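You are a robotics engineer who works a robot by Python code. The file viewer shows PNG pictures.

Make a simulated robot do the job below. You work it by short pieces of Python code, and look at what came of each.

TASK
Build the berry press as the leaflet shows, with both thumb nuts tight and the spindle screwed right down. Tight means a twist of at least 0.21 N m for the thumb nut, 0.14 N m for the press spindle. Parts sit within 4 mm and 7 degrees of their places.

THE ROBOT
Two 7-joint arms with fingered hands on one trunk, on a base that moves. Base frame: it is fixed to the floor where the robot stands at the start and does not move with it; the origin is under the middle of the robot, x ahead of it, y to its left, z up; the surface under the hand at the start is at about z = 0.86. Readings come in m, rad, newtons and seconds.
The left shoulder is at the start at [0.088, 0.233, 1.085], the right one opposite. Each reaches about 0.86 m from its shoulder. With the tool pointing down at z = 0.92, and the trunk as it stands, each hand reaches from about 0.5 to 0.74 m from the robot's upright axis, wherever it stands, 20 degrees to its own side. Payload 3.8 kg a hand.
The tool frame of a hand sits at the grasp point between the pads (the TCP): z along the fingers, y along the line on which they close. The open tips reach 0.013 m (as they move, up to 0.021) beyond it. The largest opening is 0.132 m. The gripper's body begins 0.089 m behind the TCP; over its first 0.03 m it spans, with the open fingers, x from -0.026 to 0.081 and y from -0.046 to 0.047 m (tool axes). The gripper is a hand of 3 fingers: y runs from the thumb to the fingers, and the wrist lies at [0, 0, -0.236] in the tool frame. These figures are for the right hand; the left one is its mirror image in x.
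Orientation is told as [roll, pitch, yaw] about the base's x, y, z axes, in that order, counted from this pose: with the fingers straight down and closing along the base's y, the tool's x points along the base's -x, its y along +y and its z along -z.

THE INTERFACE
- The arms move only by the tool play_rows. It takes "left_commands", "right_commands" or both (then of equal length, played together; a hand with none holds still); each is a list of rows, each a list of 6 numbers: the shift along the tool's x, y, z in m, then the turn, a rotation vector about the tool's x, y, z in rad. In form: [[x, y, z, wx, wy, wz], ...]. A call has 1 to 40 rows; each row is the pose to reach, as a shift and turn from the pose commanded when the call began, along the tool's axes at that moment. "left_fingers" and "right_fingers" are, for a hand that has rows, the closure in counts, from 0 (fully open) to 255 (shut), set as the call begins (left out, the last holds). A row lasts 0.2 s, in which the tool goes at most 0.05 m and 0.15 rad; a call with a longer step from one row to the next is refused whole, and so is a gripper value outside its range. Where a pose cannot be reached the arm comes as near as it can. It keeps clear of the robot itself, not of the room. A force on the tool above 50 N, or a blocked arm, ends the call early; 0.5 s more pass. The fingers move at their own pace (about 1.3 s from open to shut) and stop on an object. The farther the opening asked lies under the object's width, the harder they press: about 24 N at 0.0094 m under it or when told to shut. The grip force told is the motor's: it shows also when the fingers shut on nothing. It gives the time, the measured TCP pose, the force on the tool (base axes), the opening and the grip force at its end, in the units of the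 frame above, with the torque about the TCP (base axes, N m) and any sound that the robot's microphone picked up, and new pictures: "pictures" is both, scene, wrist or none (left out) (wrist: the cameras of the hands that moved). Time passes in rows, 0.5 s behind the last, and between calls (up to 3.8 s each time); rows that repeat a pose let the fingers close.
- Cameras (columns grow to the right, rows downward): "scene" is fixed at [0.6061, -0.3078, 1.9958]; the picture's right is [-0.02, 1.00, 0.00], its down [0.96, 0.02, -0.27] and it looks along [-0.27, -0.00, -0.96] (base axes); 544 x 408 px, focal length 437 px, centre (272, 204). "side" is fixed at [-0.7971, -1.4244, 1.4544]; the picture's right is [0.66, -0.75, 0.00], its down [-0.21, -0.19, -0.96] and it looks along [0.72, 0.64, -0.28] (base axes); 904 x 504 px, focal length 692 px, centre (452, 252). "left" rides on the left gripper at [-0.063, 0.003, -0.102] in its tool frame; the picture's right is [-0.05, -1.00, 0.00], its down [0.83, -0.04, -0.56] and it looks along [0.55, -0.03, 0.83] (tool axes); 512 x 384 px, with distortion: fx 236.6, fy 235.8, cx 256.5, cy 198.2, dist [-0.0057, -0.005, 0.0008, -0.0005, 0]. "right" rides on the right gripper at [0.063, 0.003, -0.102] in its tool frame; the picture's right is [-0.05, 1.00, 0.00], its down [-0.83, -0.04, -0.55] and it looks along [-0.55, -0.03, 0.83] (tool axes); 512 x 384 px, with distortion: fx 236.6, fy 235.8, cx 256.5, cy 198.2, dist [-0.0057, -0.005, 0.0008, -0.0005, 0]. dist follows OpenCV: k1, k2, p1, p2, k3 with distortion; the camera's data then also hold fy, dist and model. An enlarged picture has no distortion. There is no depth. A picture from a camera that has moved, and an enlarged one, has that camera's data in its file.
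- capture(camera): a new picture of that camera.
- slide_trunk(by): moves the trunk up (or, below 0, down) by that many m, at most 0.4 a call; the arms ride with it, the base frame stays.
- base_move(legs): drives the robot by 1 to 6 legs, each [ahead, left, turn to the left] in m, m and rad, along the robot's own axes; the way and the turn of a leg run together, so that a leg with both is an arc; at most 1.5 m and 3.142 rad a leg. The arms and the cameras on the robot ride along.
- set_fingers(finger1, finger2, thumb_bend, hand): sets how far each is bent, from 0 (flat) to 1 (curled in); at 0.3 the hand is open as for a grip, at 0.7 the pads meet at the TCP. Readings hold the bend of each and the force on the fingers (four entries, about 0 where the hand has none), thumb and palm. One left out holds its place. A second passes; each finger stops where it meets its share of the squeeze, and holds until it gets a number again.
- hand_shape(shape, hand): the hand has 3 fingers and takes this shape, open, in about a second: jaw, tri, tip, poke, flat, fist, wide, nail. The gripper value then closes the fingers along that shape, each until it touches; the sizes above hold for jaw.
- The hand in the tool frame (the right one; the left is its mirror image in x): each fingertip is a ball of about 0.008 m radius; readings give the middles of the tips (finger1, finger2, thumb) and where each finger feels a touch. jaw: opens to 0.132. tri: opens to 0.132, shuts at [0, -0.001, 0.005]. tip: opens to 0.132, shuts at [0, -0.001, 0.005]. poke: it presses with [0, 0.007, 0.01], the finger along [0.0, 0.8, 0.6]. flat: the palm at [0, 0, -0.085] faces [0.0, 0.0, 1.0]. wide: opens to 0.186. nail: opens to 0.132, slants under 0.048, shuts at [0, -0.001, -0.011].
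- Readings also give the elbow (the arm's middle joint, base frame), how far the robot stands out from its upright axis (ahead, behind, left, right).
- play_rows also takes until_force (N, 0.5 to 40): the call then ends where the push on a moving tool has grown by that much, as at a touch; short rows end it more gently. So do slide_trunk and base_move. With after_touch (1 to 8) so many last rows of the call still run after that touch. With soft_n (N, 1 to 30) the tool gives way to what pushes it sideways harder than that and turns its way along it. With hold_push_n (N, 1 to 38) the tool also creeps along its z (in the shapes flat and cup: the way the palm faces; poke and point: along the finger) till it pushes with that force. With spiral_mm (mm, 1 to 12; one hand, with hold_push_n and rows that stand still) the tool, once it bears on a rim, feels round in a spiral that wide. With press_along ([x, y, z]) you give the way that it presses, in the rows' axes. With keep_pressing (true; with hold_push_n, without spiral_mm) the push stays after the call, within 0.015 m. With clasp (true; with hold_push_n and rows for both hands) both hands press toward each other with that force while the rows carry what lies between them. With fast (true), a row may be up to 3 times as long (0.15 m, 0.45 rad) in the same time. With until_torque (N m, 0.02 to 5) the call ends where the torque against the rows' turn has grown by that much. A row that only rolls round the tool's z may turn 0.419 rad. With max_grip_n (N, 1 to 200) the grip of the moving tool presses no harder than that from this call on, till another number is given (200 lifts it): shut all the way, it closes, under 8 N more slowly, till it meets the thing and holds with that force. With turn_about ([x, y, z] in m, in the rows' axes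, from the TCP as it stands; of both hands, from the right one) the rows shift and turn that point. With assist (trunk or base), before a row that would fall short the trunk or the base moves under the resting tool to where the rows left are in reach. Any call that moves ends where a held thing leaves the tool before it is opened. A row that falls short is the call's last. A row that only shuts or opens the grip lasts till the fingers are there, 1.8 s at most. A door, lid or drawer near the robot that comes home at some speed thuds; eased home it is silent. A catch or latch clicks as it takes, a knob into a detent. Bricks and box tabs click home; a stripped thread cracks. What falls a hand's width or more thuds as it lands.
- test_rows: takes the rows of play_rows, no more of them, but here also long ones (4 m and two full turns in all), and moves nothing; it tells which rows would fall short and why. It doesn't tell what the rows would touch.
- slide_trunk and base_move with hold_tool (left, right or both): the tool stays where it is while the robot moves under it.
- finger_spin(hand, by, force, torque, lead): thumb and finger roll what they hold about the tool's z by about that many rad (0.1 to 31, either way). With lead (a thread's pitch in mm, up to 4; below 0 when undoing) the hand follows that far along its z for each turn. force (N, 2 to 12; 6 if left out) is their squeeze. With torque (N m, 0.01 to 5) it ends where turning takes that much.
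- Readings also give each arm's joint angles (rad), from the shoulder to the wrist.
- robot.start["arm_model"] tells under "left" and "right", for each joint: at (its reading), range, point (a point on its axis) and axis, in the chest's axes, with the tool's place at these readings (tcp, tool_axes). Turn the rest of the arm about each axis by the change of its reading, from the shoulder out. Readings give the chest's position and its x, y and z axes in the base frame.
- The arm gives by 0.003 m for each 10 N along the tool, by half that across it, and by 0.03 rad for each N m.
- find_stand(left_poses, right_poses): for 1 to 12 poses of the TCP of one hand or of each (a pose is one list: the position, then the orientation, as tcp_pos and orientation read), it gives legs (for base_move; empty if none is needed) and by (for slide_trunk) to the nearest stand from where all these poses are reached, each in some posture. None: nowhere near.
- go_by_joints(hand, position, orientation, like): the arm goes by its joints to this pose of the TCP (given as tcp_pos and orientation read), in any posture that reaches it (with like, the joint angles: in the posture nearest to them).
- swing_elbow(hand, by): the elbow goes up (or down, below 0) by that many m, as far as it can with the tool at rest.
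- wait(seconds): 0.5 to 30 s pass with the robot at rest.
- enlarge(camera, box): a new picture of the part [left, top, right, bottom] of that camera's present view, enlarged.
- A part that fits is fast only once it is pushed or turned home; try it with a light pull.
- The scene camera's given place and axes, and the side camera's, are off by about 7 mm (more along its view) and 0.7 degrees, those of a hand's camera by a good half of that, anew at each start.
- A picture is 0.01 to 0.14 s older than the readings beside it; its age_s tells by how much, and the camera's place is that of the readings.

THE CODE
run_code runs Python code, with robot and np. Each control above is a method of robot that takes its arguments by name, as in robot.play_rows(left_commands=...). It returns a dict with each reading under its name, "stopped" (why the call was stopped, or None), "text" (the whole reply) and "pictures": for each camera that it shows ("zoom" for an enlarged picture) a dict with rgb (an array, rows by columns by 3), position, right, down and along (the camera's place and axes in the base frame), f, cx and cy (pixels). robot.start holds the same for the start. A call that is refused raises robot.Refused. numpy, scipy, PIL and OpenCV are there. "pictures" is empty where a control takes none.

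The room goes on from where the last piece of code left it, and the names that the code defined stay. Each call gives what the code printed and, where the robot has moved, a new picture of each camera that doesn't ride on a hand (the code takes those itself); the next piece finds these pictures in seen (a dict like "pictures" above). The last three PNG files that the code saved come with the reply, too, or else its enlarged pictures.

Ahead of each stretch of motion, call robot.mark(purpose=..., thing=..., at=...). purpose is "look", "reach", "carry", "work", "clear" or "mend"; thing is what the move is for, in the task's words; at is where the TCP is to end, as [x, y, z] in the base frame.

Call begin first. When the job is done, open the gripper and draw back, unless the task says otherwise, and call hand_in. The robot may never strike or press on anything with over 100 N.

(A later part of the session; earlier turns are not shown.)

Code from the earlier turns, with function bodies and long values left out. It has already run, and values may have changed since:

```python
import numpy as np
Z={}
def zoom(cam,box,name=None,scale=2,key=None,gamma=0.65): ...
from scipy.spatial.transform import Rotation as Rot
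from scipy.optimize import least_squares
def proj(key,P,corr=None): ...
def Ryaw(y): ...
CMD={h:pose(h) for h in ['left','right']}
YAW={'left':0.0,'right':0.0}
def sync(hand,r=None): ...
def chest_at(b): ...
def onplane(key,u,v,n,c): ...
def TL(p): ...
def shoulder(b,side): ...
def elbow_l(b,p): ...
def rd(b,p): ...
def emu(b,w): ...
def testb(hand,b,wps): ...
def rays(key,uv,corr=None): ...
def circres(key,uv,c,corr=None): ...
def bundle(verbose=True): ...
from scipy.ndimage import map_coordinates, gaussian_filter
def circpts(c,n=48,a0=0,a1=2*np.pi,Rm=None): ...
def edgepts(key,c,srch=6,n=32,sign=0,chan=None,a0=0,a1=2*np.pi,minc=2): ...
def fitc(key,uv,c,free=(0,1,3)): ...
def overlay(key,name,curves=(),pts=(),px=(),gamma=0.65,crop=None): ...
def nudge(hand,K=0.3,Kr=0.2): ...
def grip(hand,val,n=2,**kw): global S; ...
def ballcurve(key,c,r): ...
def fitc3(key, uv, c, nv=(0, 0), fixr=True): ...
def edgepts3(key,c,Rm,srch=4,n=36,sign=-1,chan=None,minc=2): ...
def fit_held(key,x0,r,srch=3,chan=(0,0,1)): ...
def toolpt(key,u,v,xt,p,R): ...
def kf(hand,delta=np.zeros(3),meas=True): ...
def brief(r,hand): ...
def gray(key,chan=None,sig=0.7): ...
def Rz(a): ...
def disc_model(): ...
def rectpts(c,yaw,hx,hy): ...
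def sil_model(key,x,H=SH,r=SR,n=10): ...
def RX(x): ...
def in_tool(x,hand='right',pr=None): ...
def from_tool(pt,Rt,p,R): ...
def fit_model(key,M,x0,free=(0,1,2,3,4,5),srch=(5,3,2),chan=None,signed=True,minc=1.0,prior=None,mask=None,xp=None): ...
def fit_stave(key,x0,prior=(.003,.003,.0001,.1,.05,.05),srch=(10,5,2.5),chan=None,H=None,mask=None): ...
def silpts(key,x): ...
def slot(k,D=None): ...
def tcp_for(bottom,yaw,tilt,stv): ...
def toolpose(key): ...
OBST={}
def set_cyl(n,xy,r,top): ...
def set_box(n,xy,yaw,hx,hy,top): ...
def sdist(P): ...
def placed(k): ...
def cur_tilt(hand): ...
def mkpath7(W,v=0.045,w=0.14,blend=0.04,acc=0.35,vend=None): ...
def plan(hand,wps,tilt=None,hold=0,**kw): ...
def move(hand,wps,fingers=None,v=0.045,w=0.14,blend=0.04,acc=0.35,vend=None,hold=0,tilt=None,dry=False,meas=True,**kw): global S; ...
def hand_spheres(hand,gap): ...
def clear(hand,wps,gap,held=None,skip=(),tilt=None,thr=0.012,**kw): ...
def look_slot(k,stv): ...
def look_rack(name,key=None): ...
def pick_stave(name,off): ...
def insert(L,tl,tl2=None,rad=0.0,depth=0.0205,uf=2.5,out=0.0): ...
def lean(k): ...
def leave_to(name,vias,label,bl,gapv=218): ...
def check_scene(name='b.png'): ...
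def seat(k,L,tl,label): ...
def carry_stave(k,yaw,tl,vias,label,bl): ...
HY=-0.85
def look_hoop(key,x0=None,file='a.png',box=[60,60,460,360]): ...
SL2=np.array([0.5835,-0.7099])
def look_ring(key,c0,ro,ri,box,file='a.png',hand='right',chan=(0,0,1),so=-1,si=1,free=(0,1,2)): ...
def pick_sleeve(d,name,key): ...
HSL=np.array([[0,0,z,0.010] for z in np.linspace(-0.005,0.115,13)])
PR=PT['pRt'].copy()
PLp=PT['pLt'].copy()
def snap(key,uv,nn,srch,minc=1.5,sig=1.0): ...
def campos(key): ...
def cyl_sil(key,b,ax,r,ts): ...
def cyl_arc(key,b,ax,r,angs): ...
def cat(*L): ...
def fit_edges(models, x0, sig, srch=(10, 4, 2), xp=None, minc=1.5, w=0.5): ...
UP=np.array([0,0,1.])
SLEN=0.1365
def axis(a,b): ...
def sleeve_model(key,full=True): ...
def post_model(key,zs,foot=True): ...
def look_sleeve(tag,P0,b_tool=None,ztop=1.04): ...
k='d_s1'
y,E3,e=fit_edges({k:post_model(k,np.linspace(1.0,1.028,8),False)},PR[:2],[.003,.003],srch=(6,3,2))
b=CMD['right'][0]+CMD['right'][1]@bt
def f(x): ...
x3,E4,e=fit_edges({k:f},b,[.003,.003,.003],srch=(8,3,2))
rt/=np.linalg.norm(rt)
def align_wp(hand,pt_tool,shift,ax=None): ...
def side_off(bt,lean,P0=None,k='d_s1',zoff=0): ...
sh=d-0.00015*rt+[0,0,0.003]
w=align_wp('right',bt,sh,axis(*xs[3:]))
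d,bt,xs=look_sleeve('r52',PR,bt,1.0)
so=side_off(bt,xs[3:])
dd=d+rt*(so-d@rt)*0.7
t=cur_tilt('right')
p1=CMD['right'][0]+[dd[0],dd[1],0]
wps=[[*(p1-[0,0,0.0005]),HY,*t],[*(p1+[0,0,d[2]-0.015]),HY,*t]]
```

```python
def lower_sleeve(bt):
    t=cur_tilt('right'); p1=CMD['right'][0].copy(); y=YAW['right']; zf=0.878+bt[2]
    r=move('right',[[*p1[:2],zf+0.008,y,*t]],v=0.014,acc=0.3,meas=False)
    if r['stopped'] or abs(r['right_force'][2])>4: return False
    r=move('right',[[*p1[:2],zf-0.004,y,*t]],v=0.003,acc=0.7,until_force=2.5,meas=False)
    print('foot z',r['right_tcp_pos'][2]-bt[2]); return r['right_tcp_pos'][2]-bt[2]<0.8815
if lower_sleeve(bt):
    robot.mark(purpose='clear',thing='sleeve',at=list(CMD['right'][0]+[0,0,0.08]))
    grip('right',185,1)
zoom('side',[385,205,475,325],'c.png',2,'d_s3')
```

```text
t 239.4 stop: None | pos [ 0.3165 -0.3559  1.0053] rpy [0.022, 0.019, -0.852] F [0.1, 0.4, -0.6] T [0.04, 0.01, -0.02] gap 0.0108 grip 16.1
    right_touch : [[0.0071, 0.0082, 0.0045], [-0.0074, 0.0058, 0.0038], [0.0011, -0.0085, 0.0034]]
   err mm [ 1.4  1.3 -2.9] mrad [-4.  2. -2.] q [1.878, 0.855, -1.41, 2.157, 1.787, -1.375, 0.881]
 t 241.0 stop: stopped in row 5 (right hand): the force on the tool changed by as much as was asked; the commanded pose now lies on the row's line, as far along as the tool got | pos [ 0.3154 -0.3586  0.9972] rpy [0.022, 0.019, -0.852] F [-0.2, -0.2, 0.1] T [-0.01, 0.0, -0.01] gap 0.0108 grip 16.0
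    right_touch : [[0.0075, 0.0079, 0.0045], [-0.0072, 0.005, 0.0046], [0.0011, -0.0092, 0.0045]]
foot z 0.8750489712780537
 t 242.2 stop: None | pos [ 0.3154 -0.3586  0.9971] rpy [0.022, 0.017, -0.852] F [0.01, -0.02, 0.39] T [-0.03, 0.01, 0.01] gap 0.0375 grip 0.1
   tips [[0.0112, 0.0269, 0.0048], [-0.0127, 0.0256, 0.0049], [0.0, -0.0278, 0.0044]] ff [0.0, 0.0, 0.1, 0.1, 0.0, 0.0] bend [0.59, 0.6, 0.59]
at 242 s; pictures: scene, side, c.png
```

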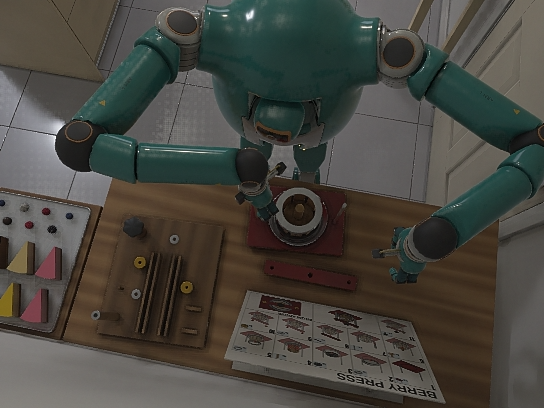

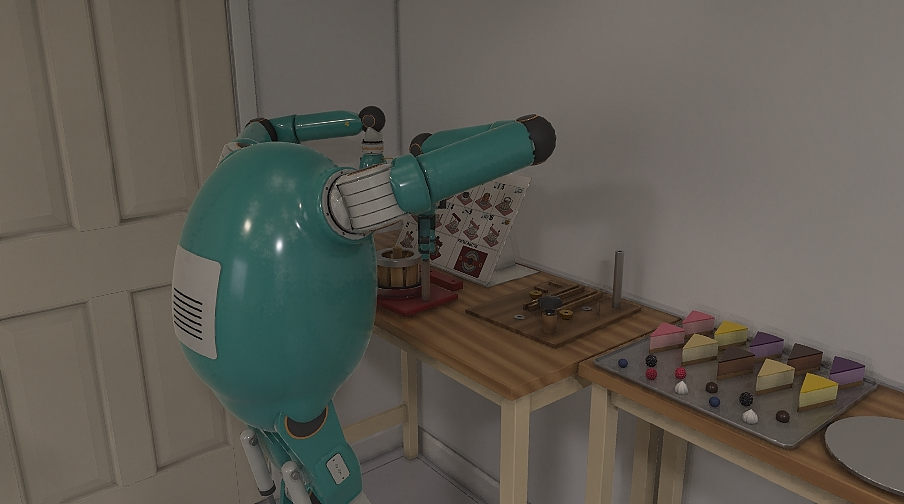

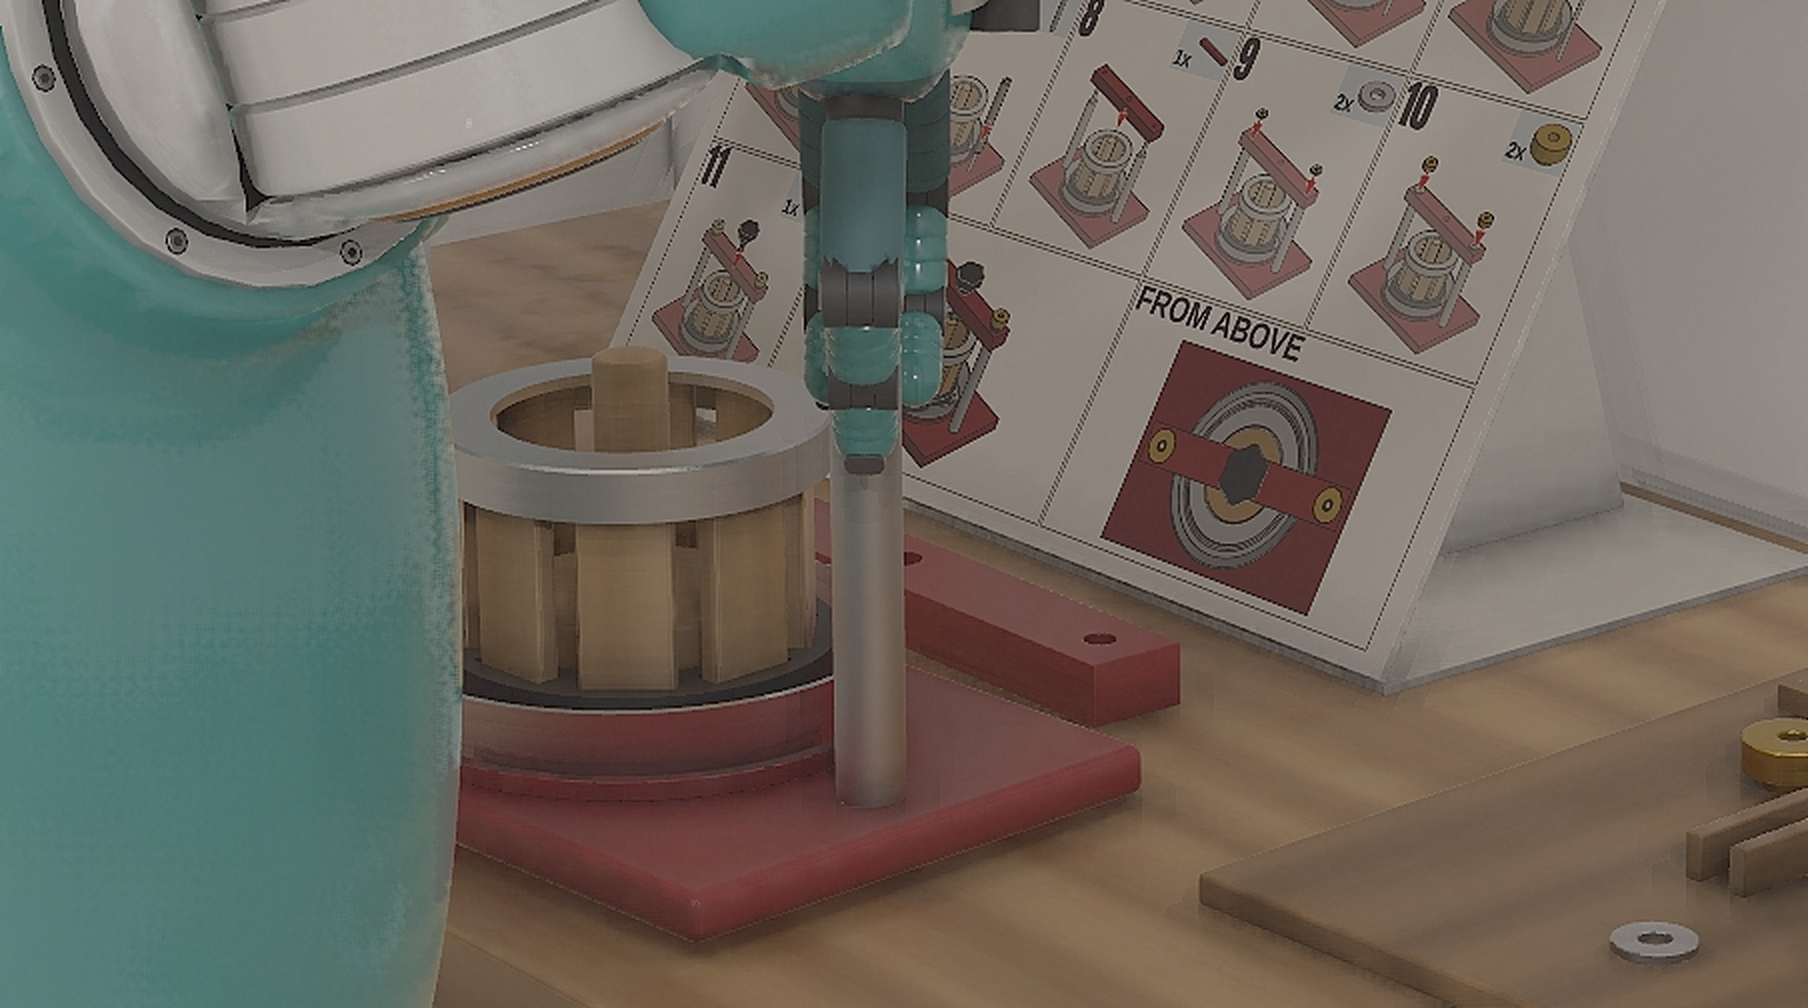

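```python
set_cyl('slR',PR[:2],0.010,1.0145)
p1=CMD['right'][0].copy(); t=cur_tilt('right')
wps=[[*p1[:2],1.085,HY,*t],[0.46,-0.55,1.085,HY],[*SL2,1.06,HY],[*SL2,1.028,HY]]; bl=[0.015,0.06,0.025]
cl=clear('right',wps,0.0375,blend=bl,acc=0.25,skip=('pan',),thr=0.03)
if cl>0.002 and move('right',wps,blend=bl,acc=0.25,dry=True):
    robot.mark(purpose='reach',thing='sleeve',at=[*SL2,0.991])
    move('right',wps,blend=bl,acc=0.25)
    d=look_ring('r53_s',[*SL2,1.0036],0.010,0.005,[200,100,320,220],'c.png')
    if np.linalg.norm(d[:2])<0.004:
        t=pick_sleeve(d,'sl2','r54_s')
        if abs(t[0])<0.0015 and abs(t[1]-0.0015)<0.0015:
            r=grip('right',255,2,max_grip_n=16); OBST.pop('sl2',None)
            zoom('right',[195,100,325,260],'b.png',2,'r55_s')
```

```text
clearance mm: {'pRt': (14.8, 1), 'sl2': (17.2, 16), 'hoop': (24.8, 1), 'slR': (8.8, 1)} rows 16
  test 16 every row is in reach
 t 245.7 stop: None | pos [ 0.583  -0.7109  1.0306] rpy [-0.003, -0.001, -0.847] F [1.0, -0.2, 0.6] T [0.01, -0.04, 0.0] gap 0.0377 grip 0.0
   err mm [-0.5 -1.   2.6] mrad [-3.  2.  3.] q [1.7, 0.93, -1.379, 0.689, 1.716, -1.644, -0.675]
outer [ 0.5841 -0.7094  1.005   0.01  ] 36 0.026 inner [ 0.584  -0.7093  1.005   0.0048] 24 0.059 rel mm [  0.53   0.66 -26.97]
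 t 247.2 stop: None | pos [ 0.583  -0.7097  0.9907] rpy [0.001, -0.001, -0.85] F [0.5, 0.9, -0.2] T [-0.01, 0.0, 0.02] gap 0.0377 grip 0.1
   err mm [ 0.2  0.7 -0.1] mrad [-0. -1.  0.] q [1.646, 0.937, -1.426, 0.738, 1.749, -1.557, -0.653]
top in tool mm [ -0.9967   1.5759 -10.6545] 25 0.149
 t 249.1 stop: None | pos [ 0.5831 -0.7096  0.9904] rpy [0.001, -0.001, -0.85] F [0.18, 0.05, 0.27] T [-0.02, 0.01, -0.01] gap 0.0129 grip 11.7
    right_touch : [[0.0082, 0.0104, 0.0055], [-0.0056, 0.0082, 0.004], [0.0025, -0.007, 0.0043]]
   tips [[0.012, 0.0142, 0.0045], [-0.0119, 0.0105, 0.0048], [0.0005, -0.0137, 0.0031]] ff [5.3, 2.3, 0.1, 0.1, 6.3, 0.1] bend [0.66, 0.69, 0.66]
at 249 s; pictures: scene, side, c.png, a.png, b.png
```

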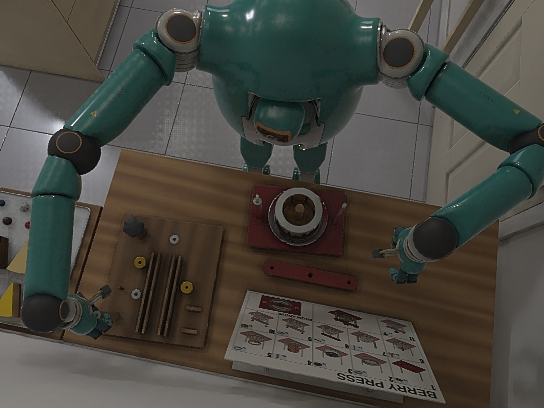

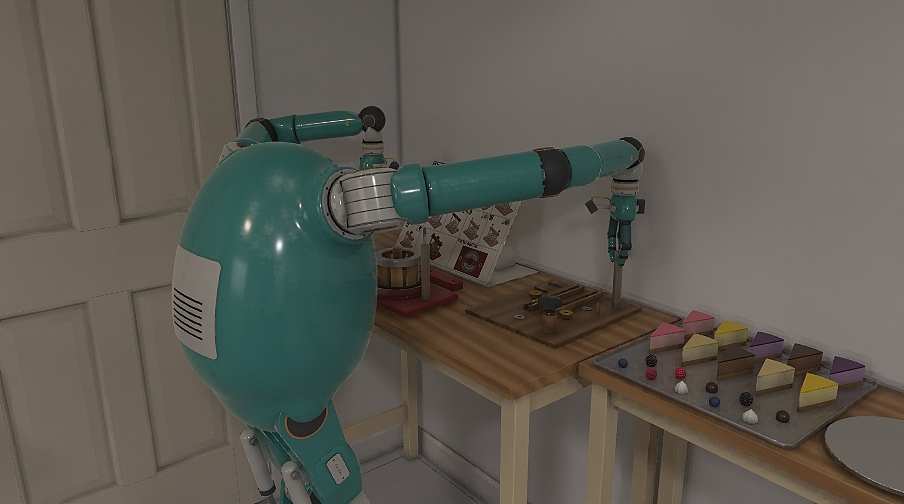

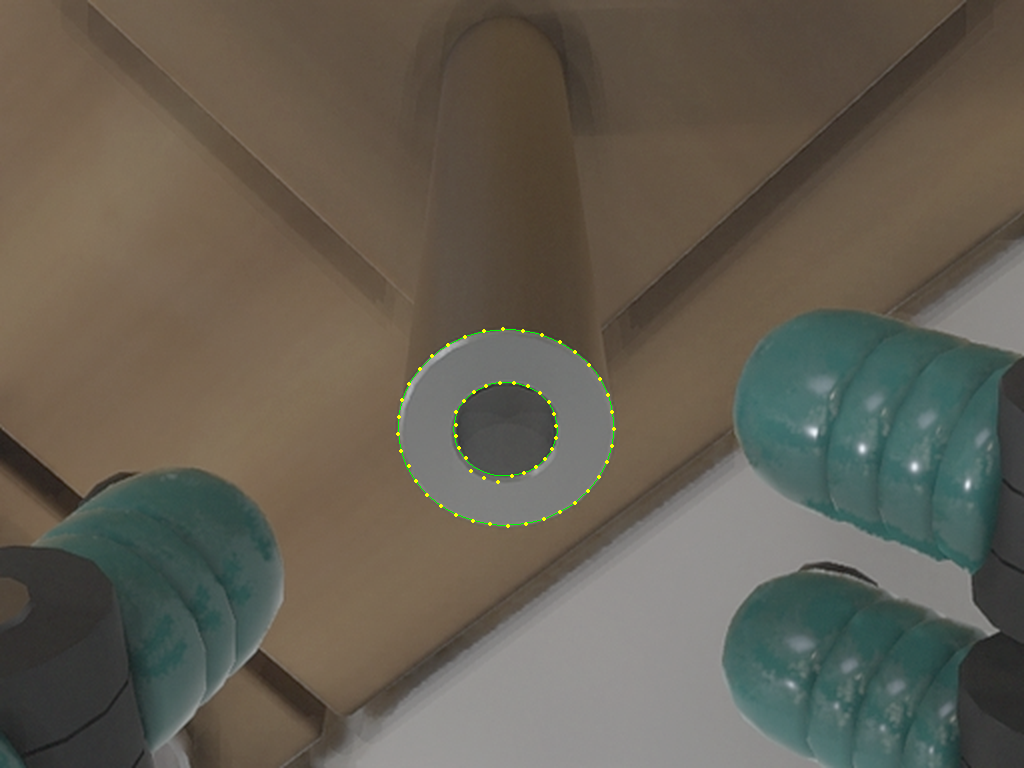

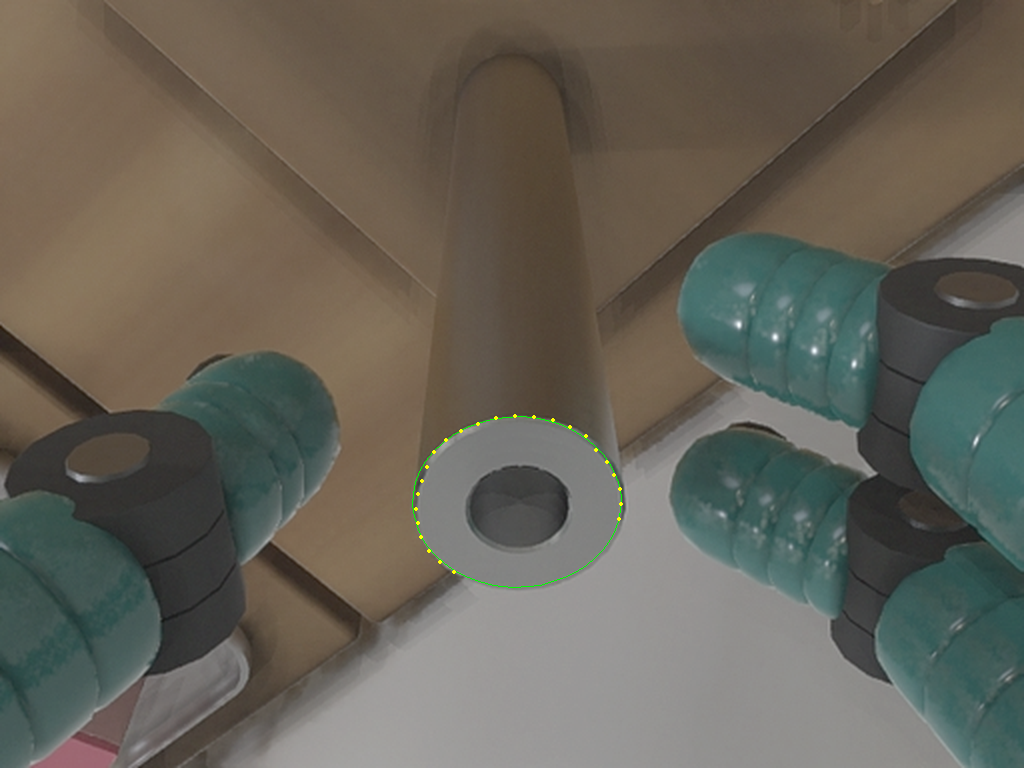

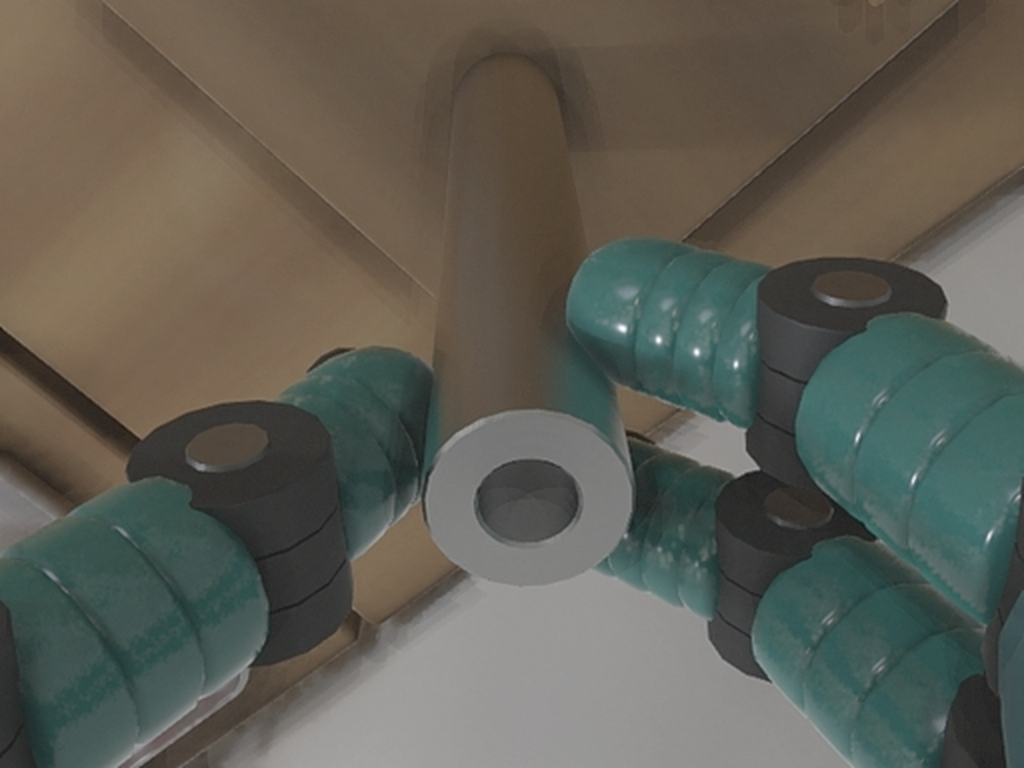

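```python
p1=CMD['right'][0].copy(); T=np.r_[PLp[:2]+[0.0005,0.001],1.190]
wps=[[*(p1+[-0.003,0.002,0.045]),HY],[0.50,-0.56,1.15,HY],[0.39,-0.28,1.208,HY],[*T[:2],1.205,HY],[*T,HY]]; bl=[0.025,0.05,0.05,0.012]
cl=clear('right',wps,0.012,held=HSL,blend=bl,acc=0.15,v=0.035,skip=('pan',),thr=0.04)
if cl>0.008 and move('right',wps,blend=bl,acc=0.15,v=0.035,dry=True):
    robot.mark(purpose='carry',thing='sleeve',at=[*PLp[:2],1.0])
    move('right',wps,blend=bl,acc=0.15,v=0.035,meas='load')
    d,bt,xs=look_sleeve('r56',PLp,np.array([0,0,0.123]),1.02)
    zoom('scene',[310,165,370,225],'c.png',2,'s_s2')
```

```text
clearance mm: {'pLt': (12.0, 26)} rows 26
  test 26 every row is in reach
 t 254.7 stop: None | pos [ 0.3338 -0.1539  1.187 ] rpy [-0.001, -0.003, -0.85] F [-0.1, 0.1, -1.7] T [-0.03, 0.0, -0.01] gap 0.0105 grip 15.7
    right_touch : [[0.0083, 0.0111, 0.0051], [-0.0055, 0.0076, 0.0037], [0.0018, -0.0074, 0.0032]]
   err mm [ 0.9  0.5 -3. ] mrad [-3. -1. -0.] q [2.316, 0.276, -1.262, 1.248, 2.11, -1.695, 0.737]
sleeve foot in tool [  2.51  -2.84 120.89] lean [0.0289 0.0282] 27 0.25
 zoomed [-0.13  0.01 -0.  ] 0.11
post [ 0.3332 -0.158 ] 32 0.14 post top - foot mm [  3.85  -2.58 -15.15] in tool [-4.35  1.23 15.18]
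at 255 s; pictures: scene, side, a.png, b.png, c.png
```

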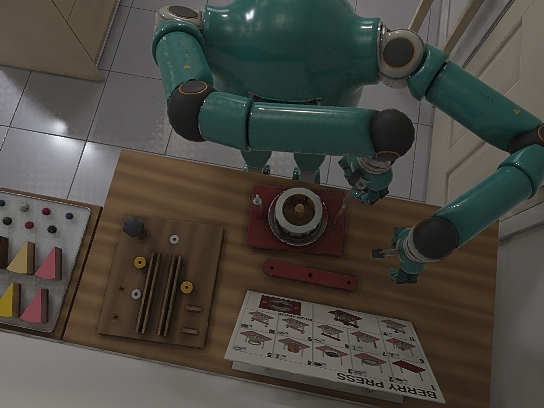

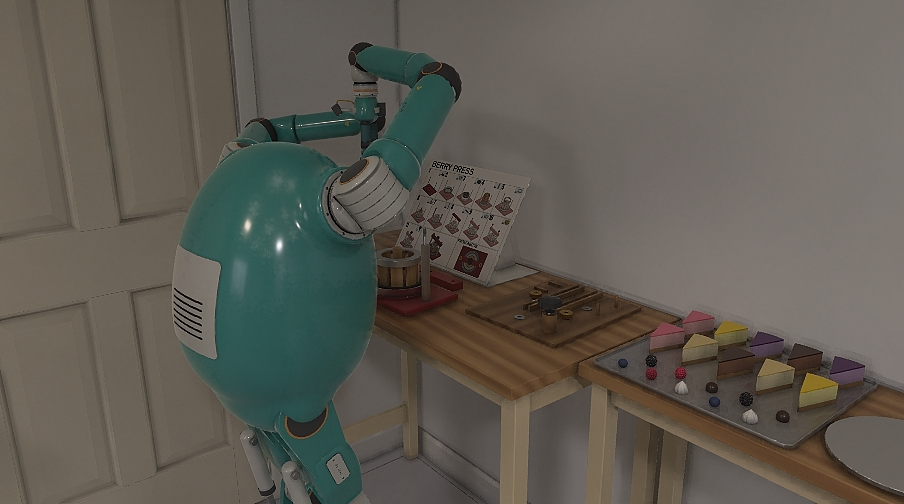

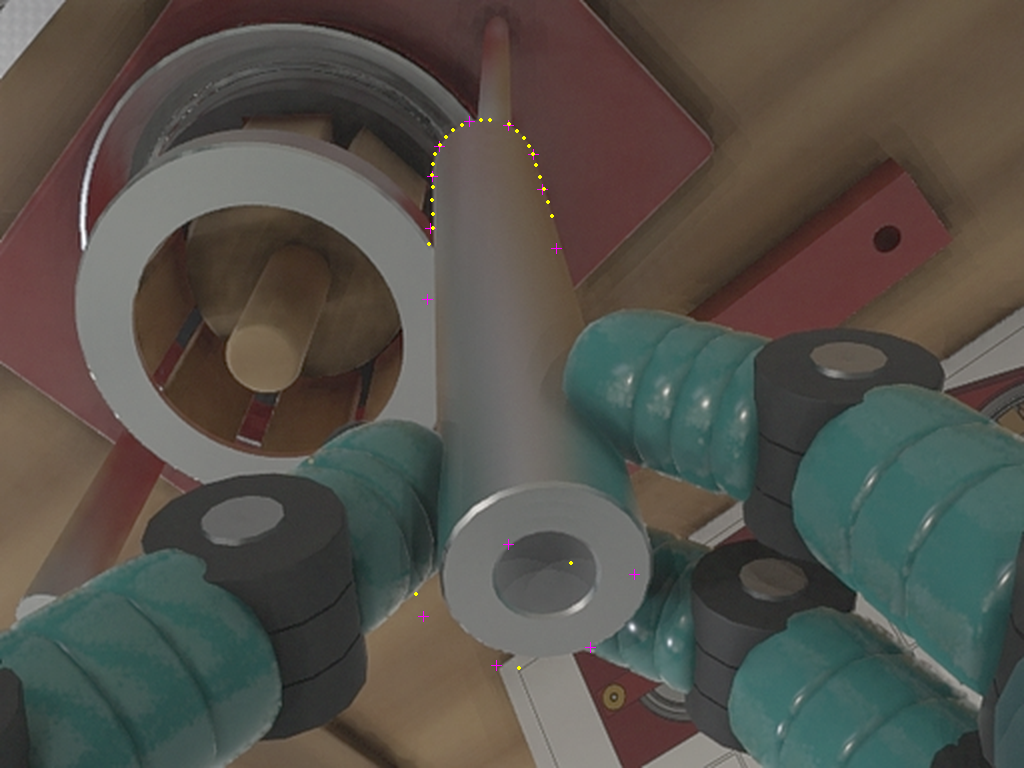

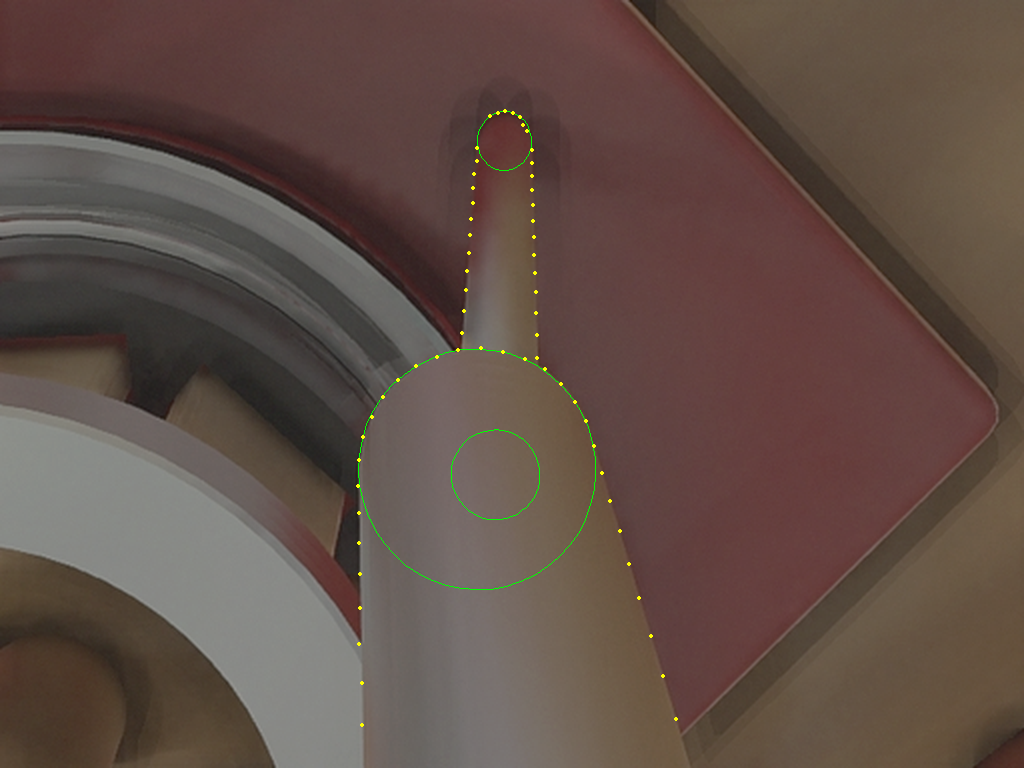

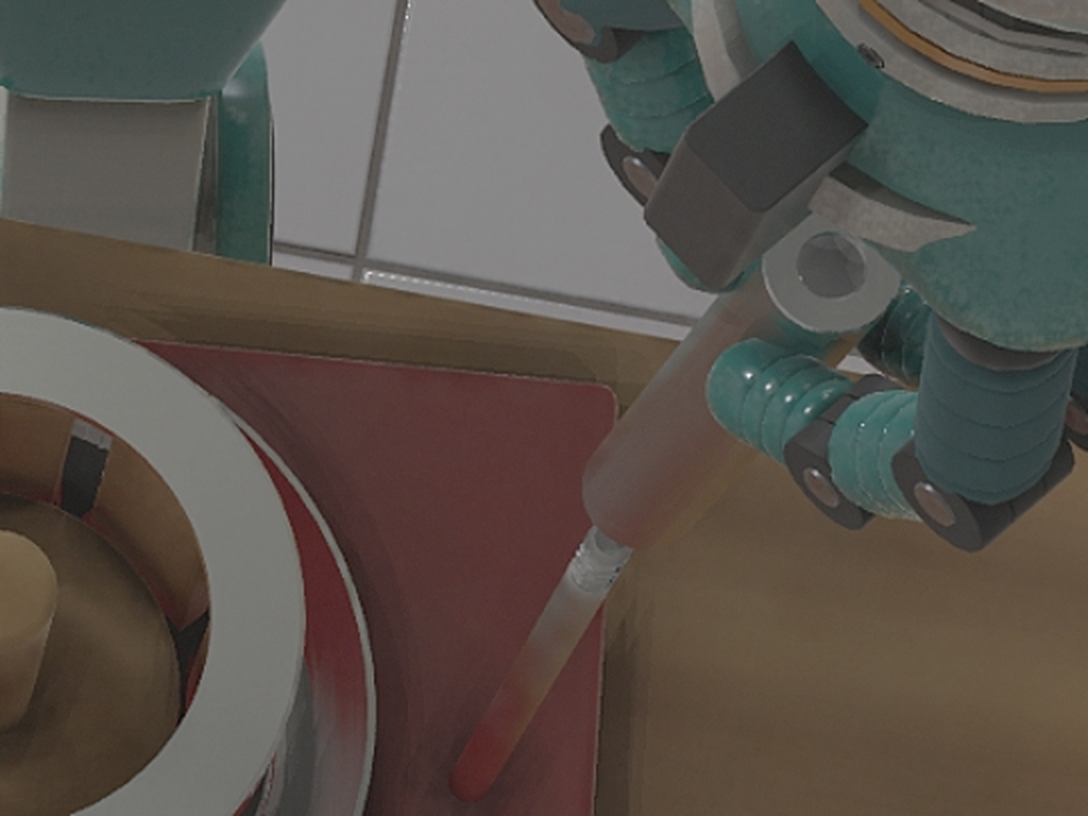

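```python
def look_sleeve(tag,P0,b_tool,top_tool,ztop=1.04):
    ka,kb=tag+'_s',tag+'_z'
    zoom('right',[195,85,325,245],'a.png',2,ka); zoom('right',[215,78,300,148],'b.png',2,kb)
    p,R=toolpose(ka)
    b=p+R@b_tool; top=p+R@top_tool; a=(top-b)/(top-b)[2]
    x,E,e=fit_edges({ka:sleeve_model(ka)},[*b,a[0],a[1]],[.004,.004,.0005,.03,.03],srch=(10,5,2))
    bt=R.T@(x[:3]-p); at=R.T@axis(x[3],x[4]); print('sleeve foot in tool',(bt*1000).round(2),'top',((bt+at*SLEN)*1000).round(2),'lean',x[3:].round(4),len(e),np.median(np.abs(e)).round(2))
    overlay(ka,'a.png',px=E[ka],pts=sleeve_model(ka)(x)[0][::4])
    p,R=toolpose(kb); b=p+R@bt; ax=R@at
    x2,E2,e=fit_edges({kb:sleeve_model(kb,False)},[*b,ax[0]/ax[2],ax[1]/ax[2]],[.002,.002,.00001,.003,.003],srch=(6,3,2)); print(' zoomed',((x2[:3]-b)*1000).round(2),np.median(np.abs(e)).round(2))
    off=p-CMD['right'][0]
    y,E3,e=fit_edges({kb:post_model(kb,np.linspace(0.885,ztop,14))},P0[:2]+off[:2],[.003,.003],srch=(16,5,2)); 
    d=np.r_[y,1.0525+off[2]]-x2[:3]; print('post',y,len(e),np.median(np.abs(e)).round(2),'post top - foot mm',(d*1000).round(2),'in tool',(R.T@d*1000).round(2))
    overlay(kb,'b.png',[circpts([*y,1.0525+off[2],0.004]),circpts([*x2[:3],0.010]),circpts([*y,0.878,0.004])],px=np.r_[E2[kb],E3[kb]])
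    return d,bt,bt+at*SLEN,x
d,bt,tt,xs=look_sleeve('r57',PLp,np.array([0.0025,-0.0028,0.1222]),np.array([0.002,0.0038,-0.0143]),1.0)
if abs(tt[1]-0.0038)<0.002:
    w=align_wp('right',bt,d+[0,0,0.003],axis(*xs[3:])); print(w)
    move('right',[w],v=0.006,meas=False)
    d,bt,tt,xs=look_sleeve('r58',PLp,bt,tt,0.99)
    zoom('scene',[320,180,365,225],'c.png',2,'s_s3')
```

```text
sleeve foot in tool [  2.22  -2.95 122.4 ] top [  1.62   4.31 -13.9 ] lean [0.0387 0.0398] 53 0.11
 zoomed [-0.05  0.03  0.  ] 0.19
post [ 0.3337 -0.1586] 37 0.19 post top - foot mm [  4.12  -2.89 -13.64] in tool [-4.77  1.21 13.68]
[ 0.3324 -0.1619  1.1779 -0.85   -0.0548  0.0036  0.0002]
 t 255.9 stop: None | pos [ 0.3326 -0.1617  1.1768] rpy [0.051, 0.007, -0.851] F [-0.7, 0.0, -0.9] T [0.04, -0.01, 0.0] gap 0.0105 grip 16.3
    right_touch : [[0.0076, 0.0111, 0.0054], [-0.0067, 0.0071, 0.0036], [0.0017, -0.0065, 0.0031]]
   err mm [ 0.2  0.2 -1.1] mrad [ 0.  5. -1.] q [2.285, 0.337, -1.258, 1.379, 2.073, -1.618, 0.785]
sleeve foot in tool [  2.02  -3.06 122.44] top [  1.63   4.3  -13.87] lean [ 0.0058 -0.0008] 54 0.16
 zoomed [-0.01  0.05  0.  ] 0.14
post [ 0.3336 -0.1571] 37 0.19 post top - foot mm [-0.41  0.17 -2.95] in tool [ 0.4  -0.34  2.94]
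at 256 s; pictures: scene, side, a.png, b.png, c.png
```

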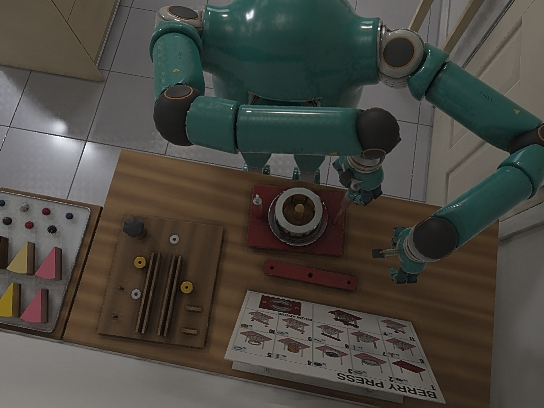

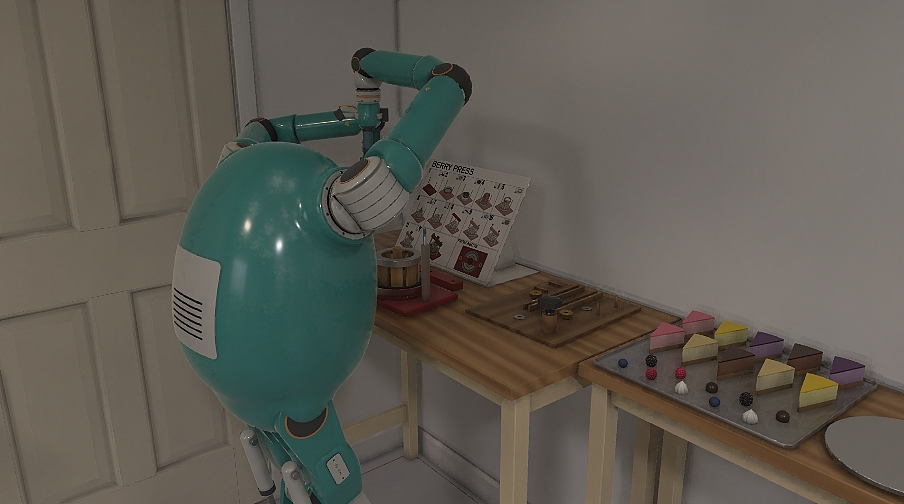

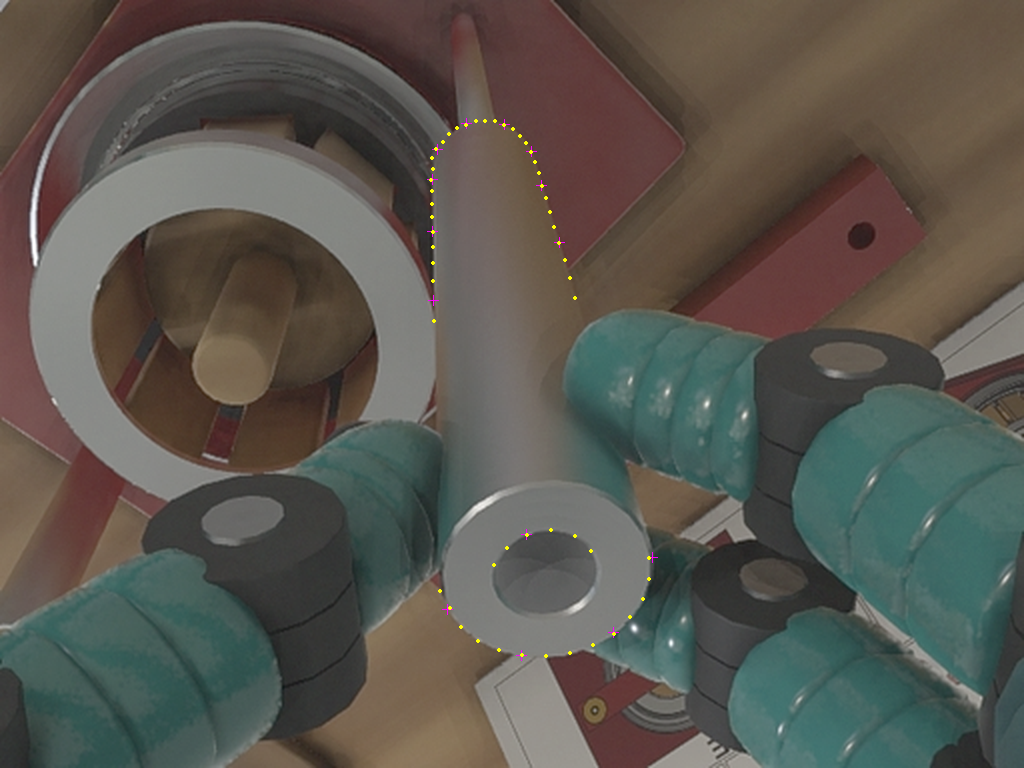

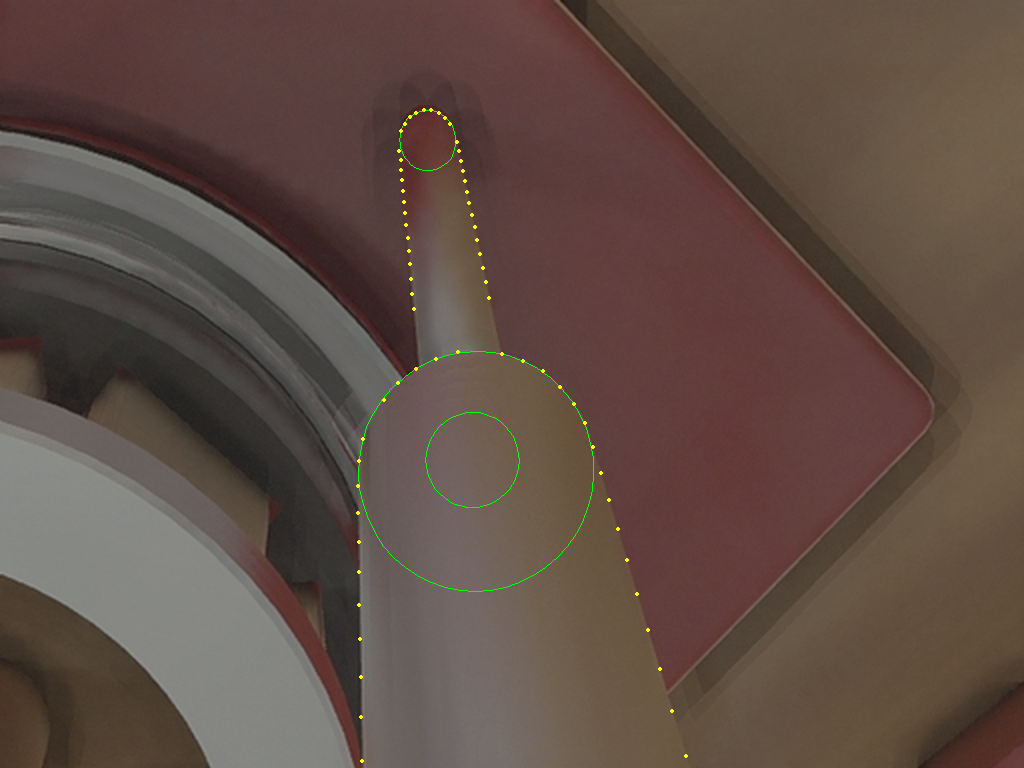

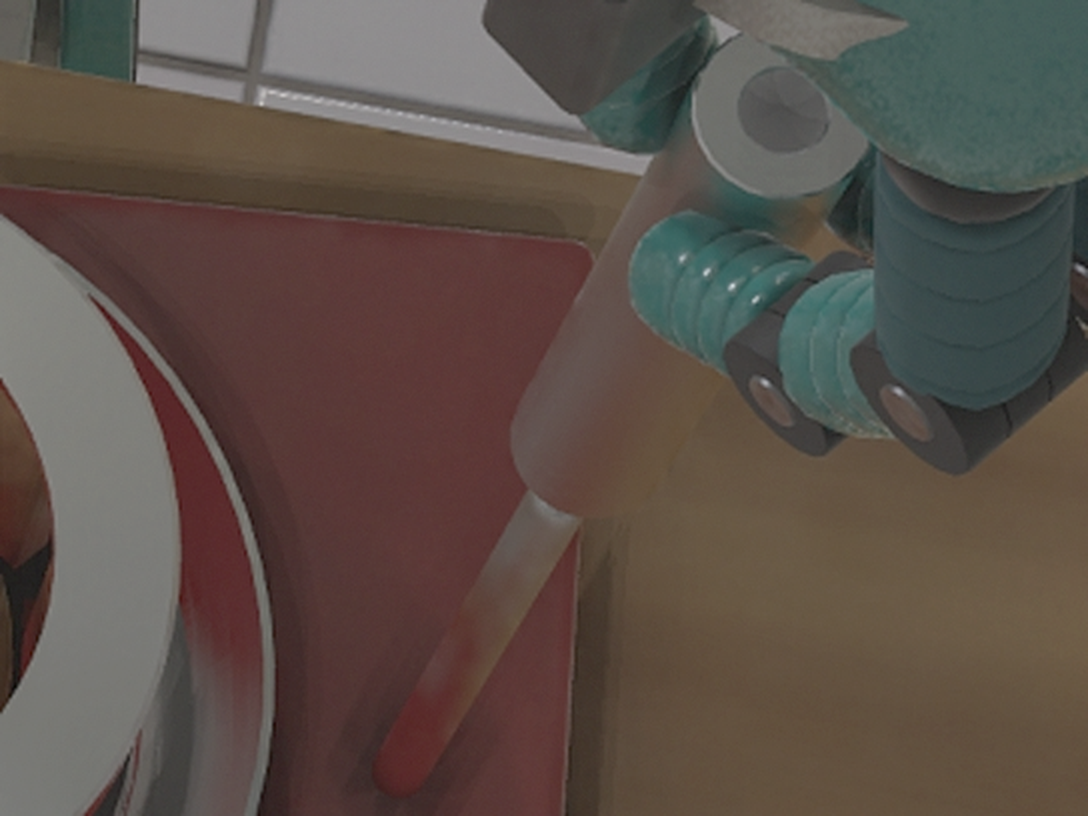

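```python
t=cur_tilt('right'); p1=CMD['right'][0]+[d[0],d[1],0]
wps=[[*(p1-[0,0,0.0005]),HY,*t],[*(p1+[0,0,d[2]-0.015]),HY,*t]]
r=move('right',wps,v=0.003,acc=0.7,blend=0.0005,until_force=2.0,meas=False)
if not r['stopped']:
    d2,bt2,tt2,xs2=look_sleeve('r59',PLp,bt,tt,0.97)
    if np.linalg.norm(d2[:2])<0.002 and np.linalg.norm(bt2-bt)<0.002:
        if lower_sleeve(bt):
            robot.mark(purpose='clear',thing='sleeve',at=list(CMD['right'][0]+[0,0,0.08]))
            grip('right',185,1)
zoom('scene',[300,165,375,235],'c.png',2,'s_s4')
```

```text
t 257.8 stop: None | pos [ 0.3331 -0.1608  1.1602] rpy [0.057, -0.001, -0.849] F [-0.3, 0.7, -0.8] T [-0.05, 0.0, -0.01] gap 0.0098 grip 15.8
    right_touch : [[0.0081, 0.0108, 0.0056], [-0.0059, 0.0064, 0.005], [0.002, -0.0071, 0.003]]
   err mm [1.1 1.  0.3] mrad [-2. -5.  1.] q [2.26, 0.339, -1.271, 1.426, 2.046, -1.585, 0.812]
sleeve foot in tool [  4.77  -3.94 122.57] top [  1.19   4.41 -13.63] lean [ 0.018 -0.012] 51 0.12
 zoomed [-0.04 -0.01  0.  ] 0.11
post [ 0.3334 -0.1567] 37 0.2 post top - foot mm [ 1.11 -0.45 15.19] in tool [ -1.15   1.38 -15.13]
at 258 s; pictures: scene, side, a.png, b.png, c.png
```

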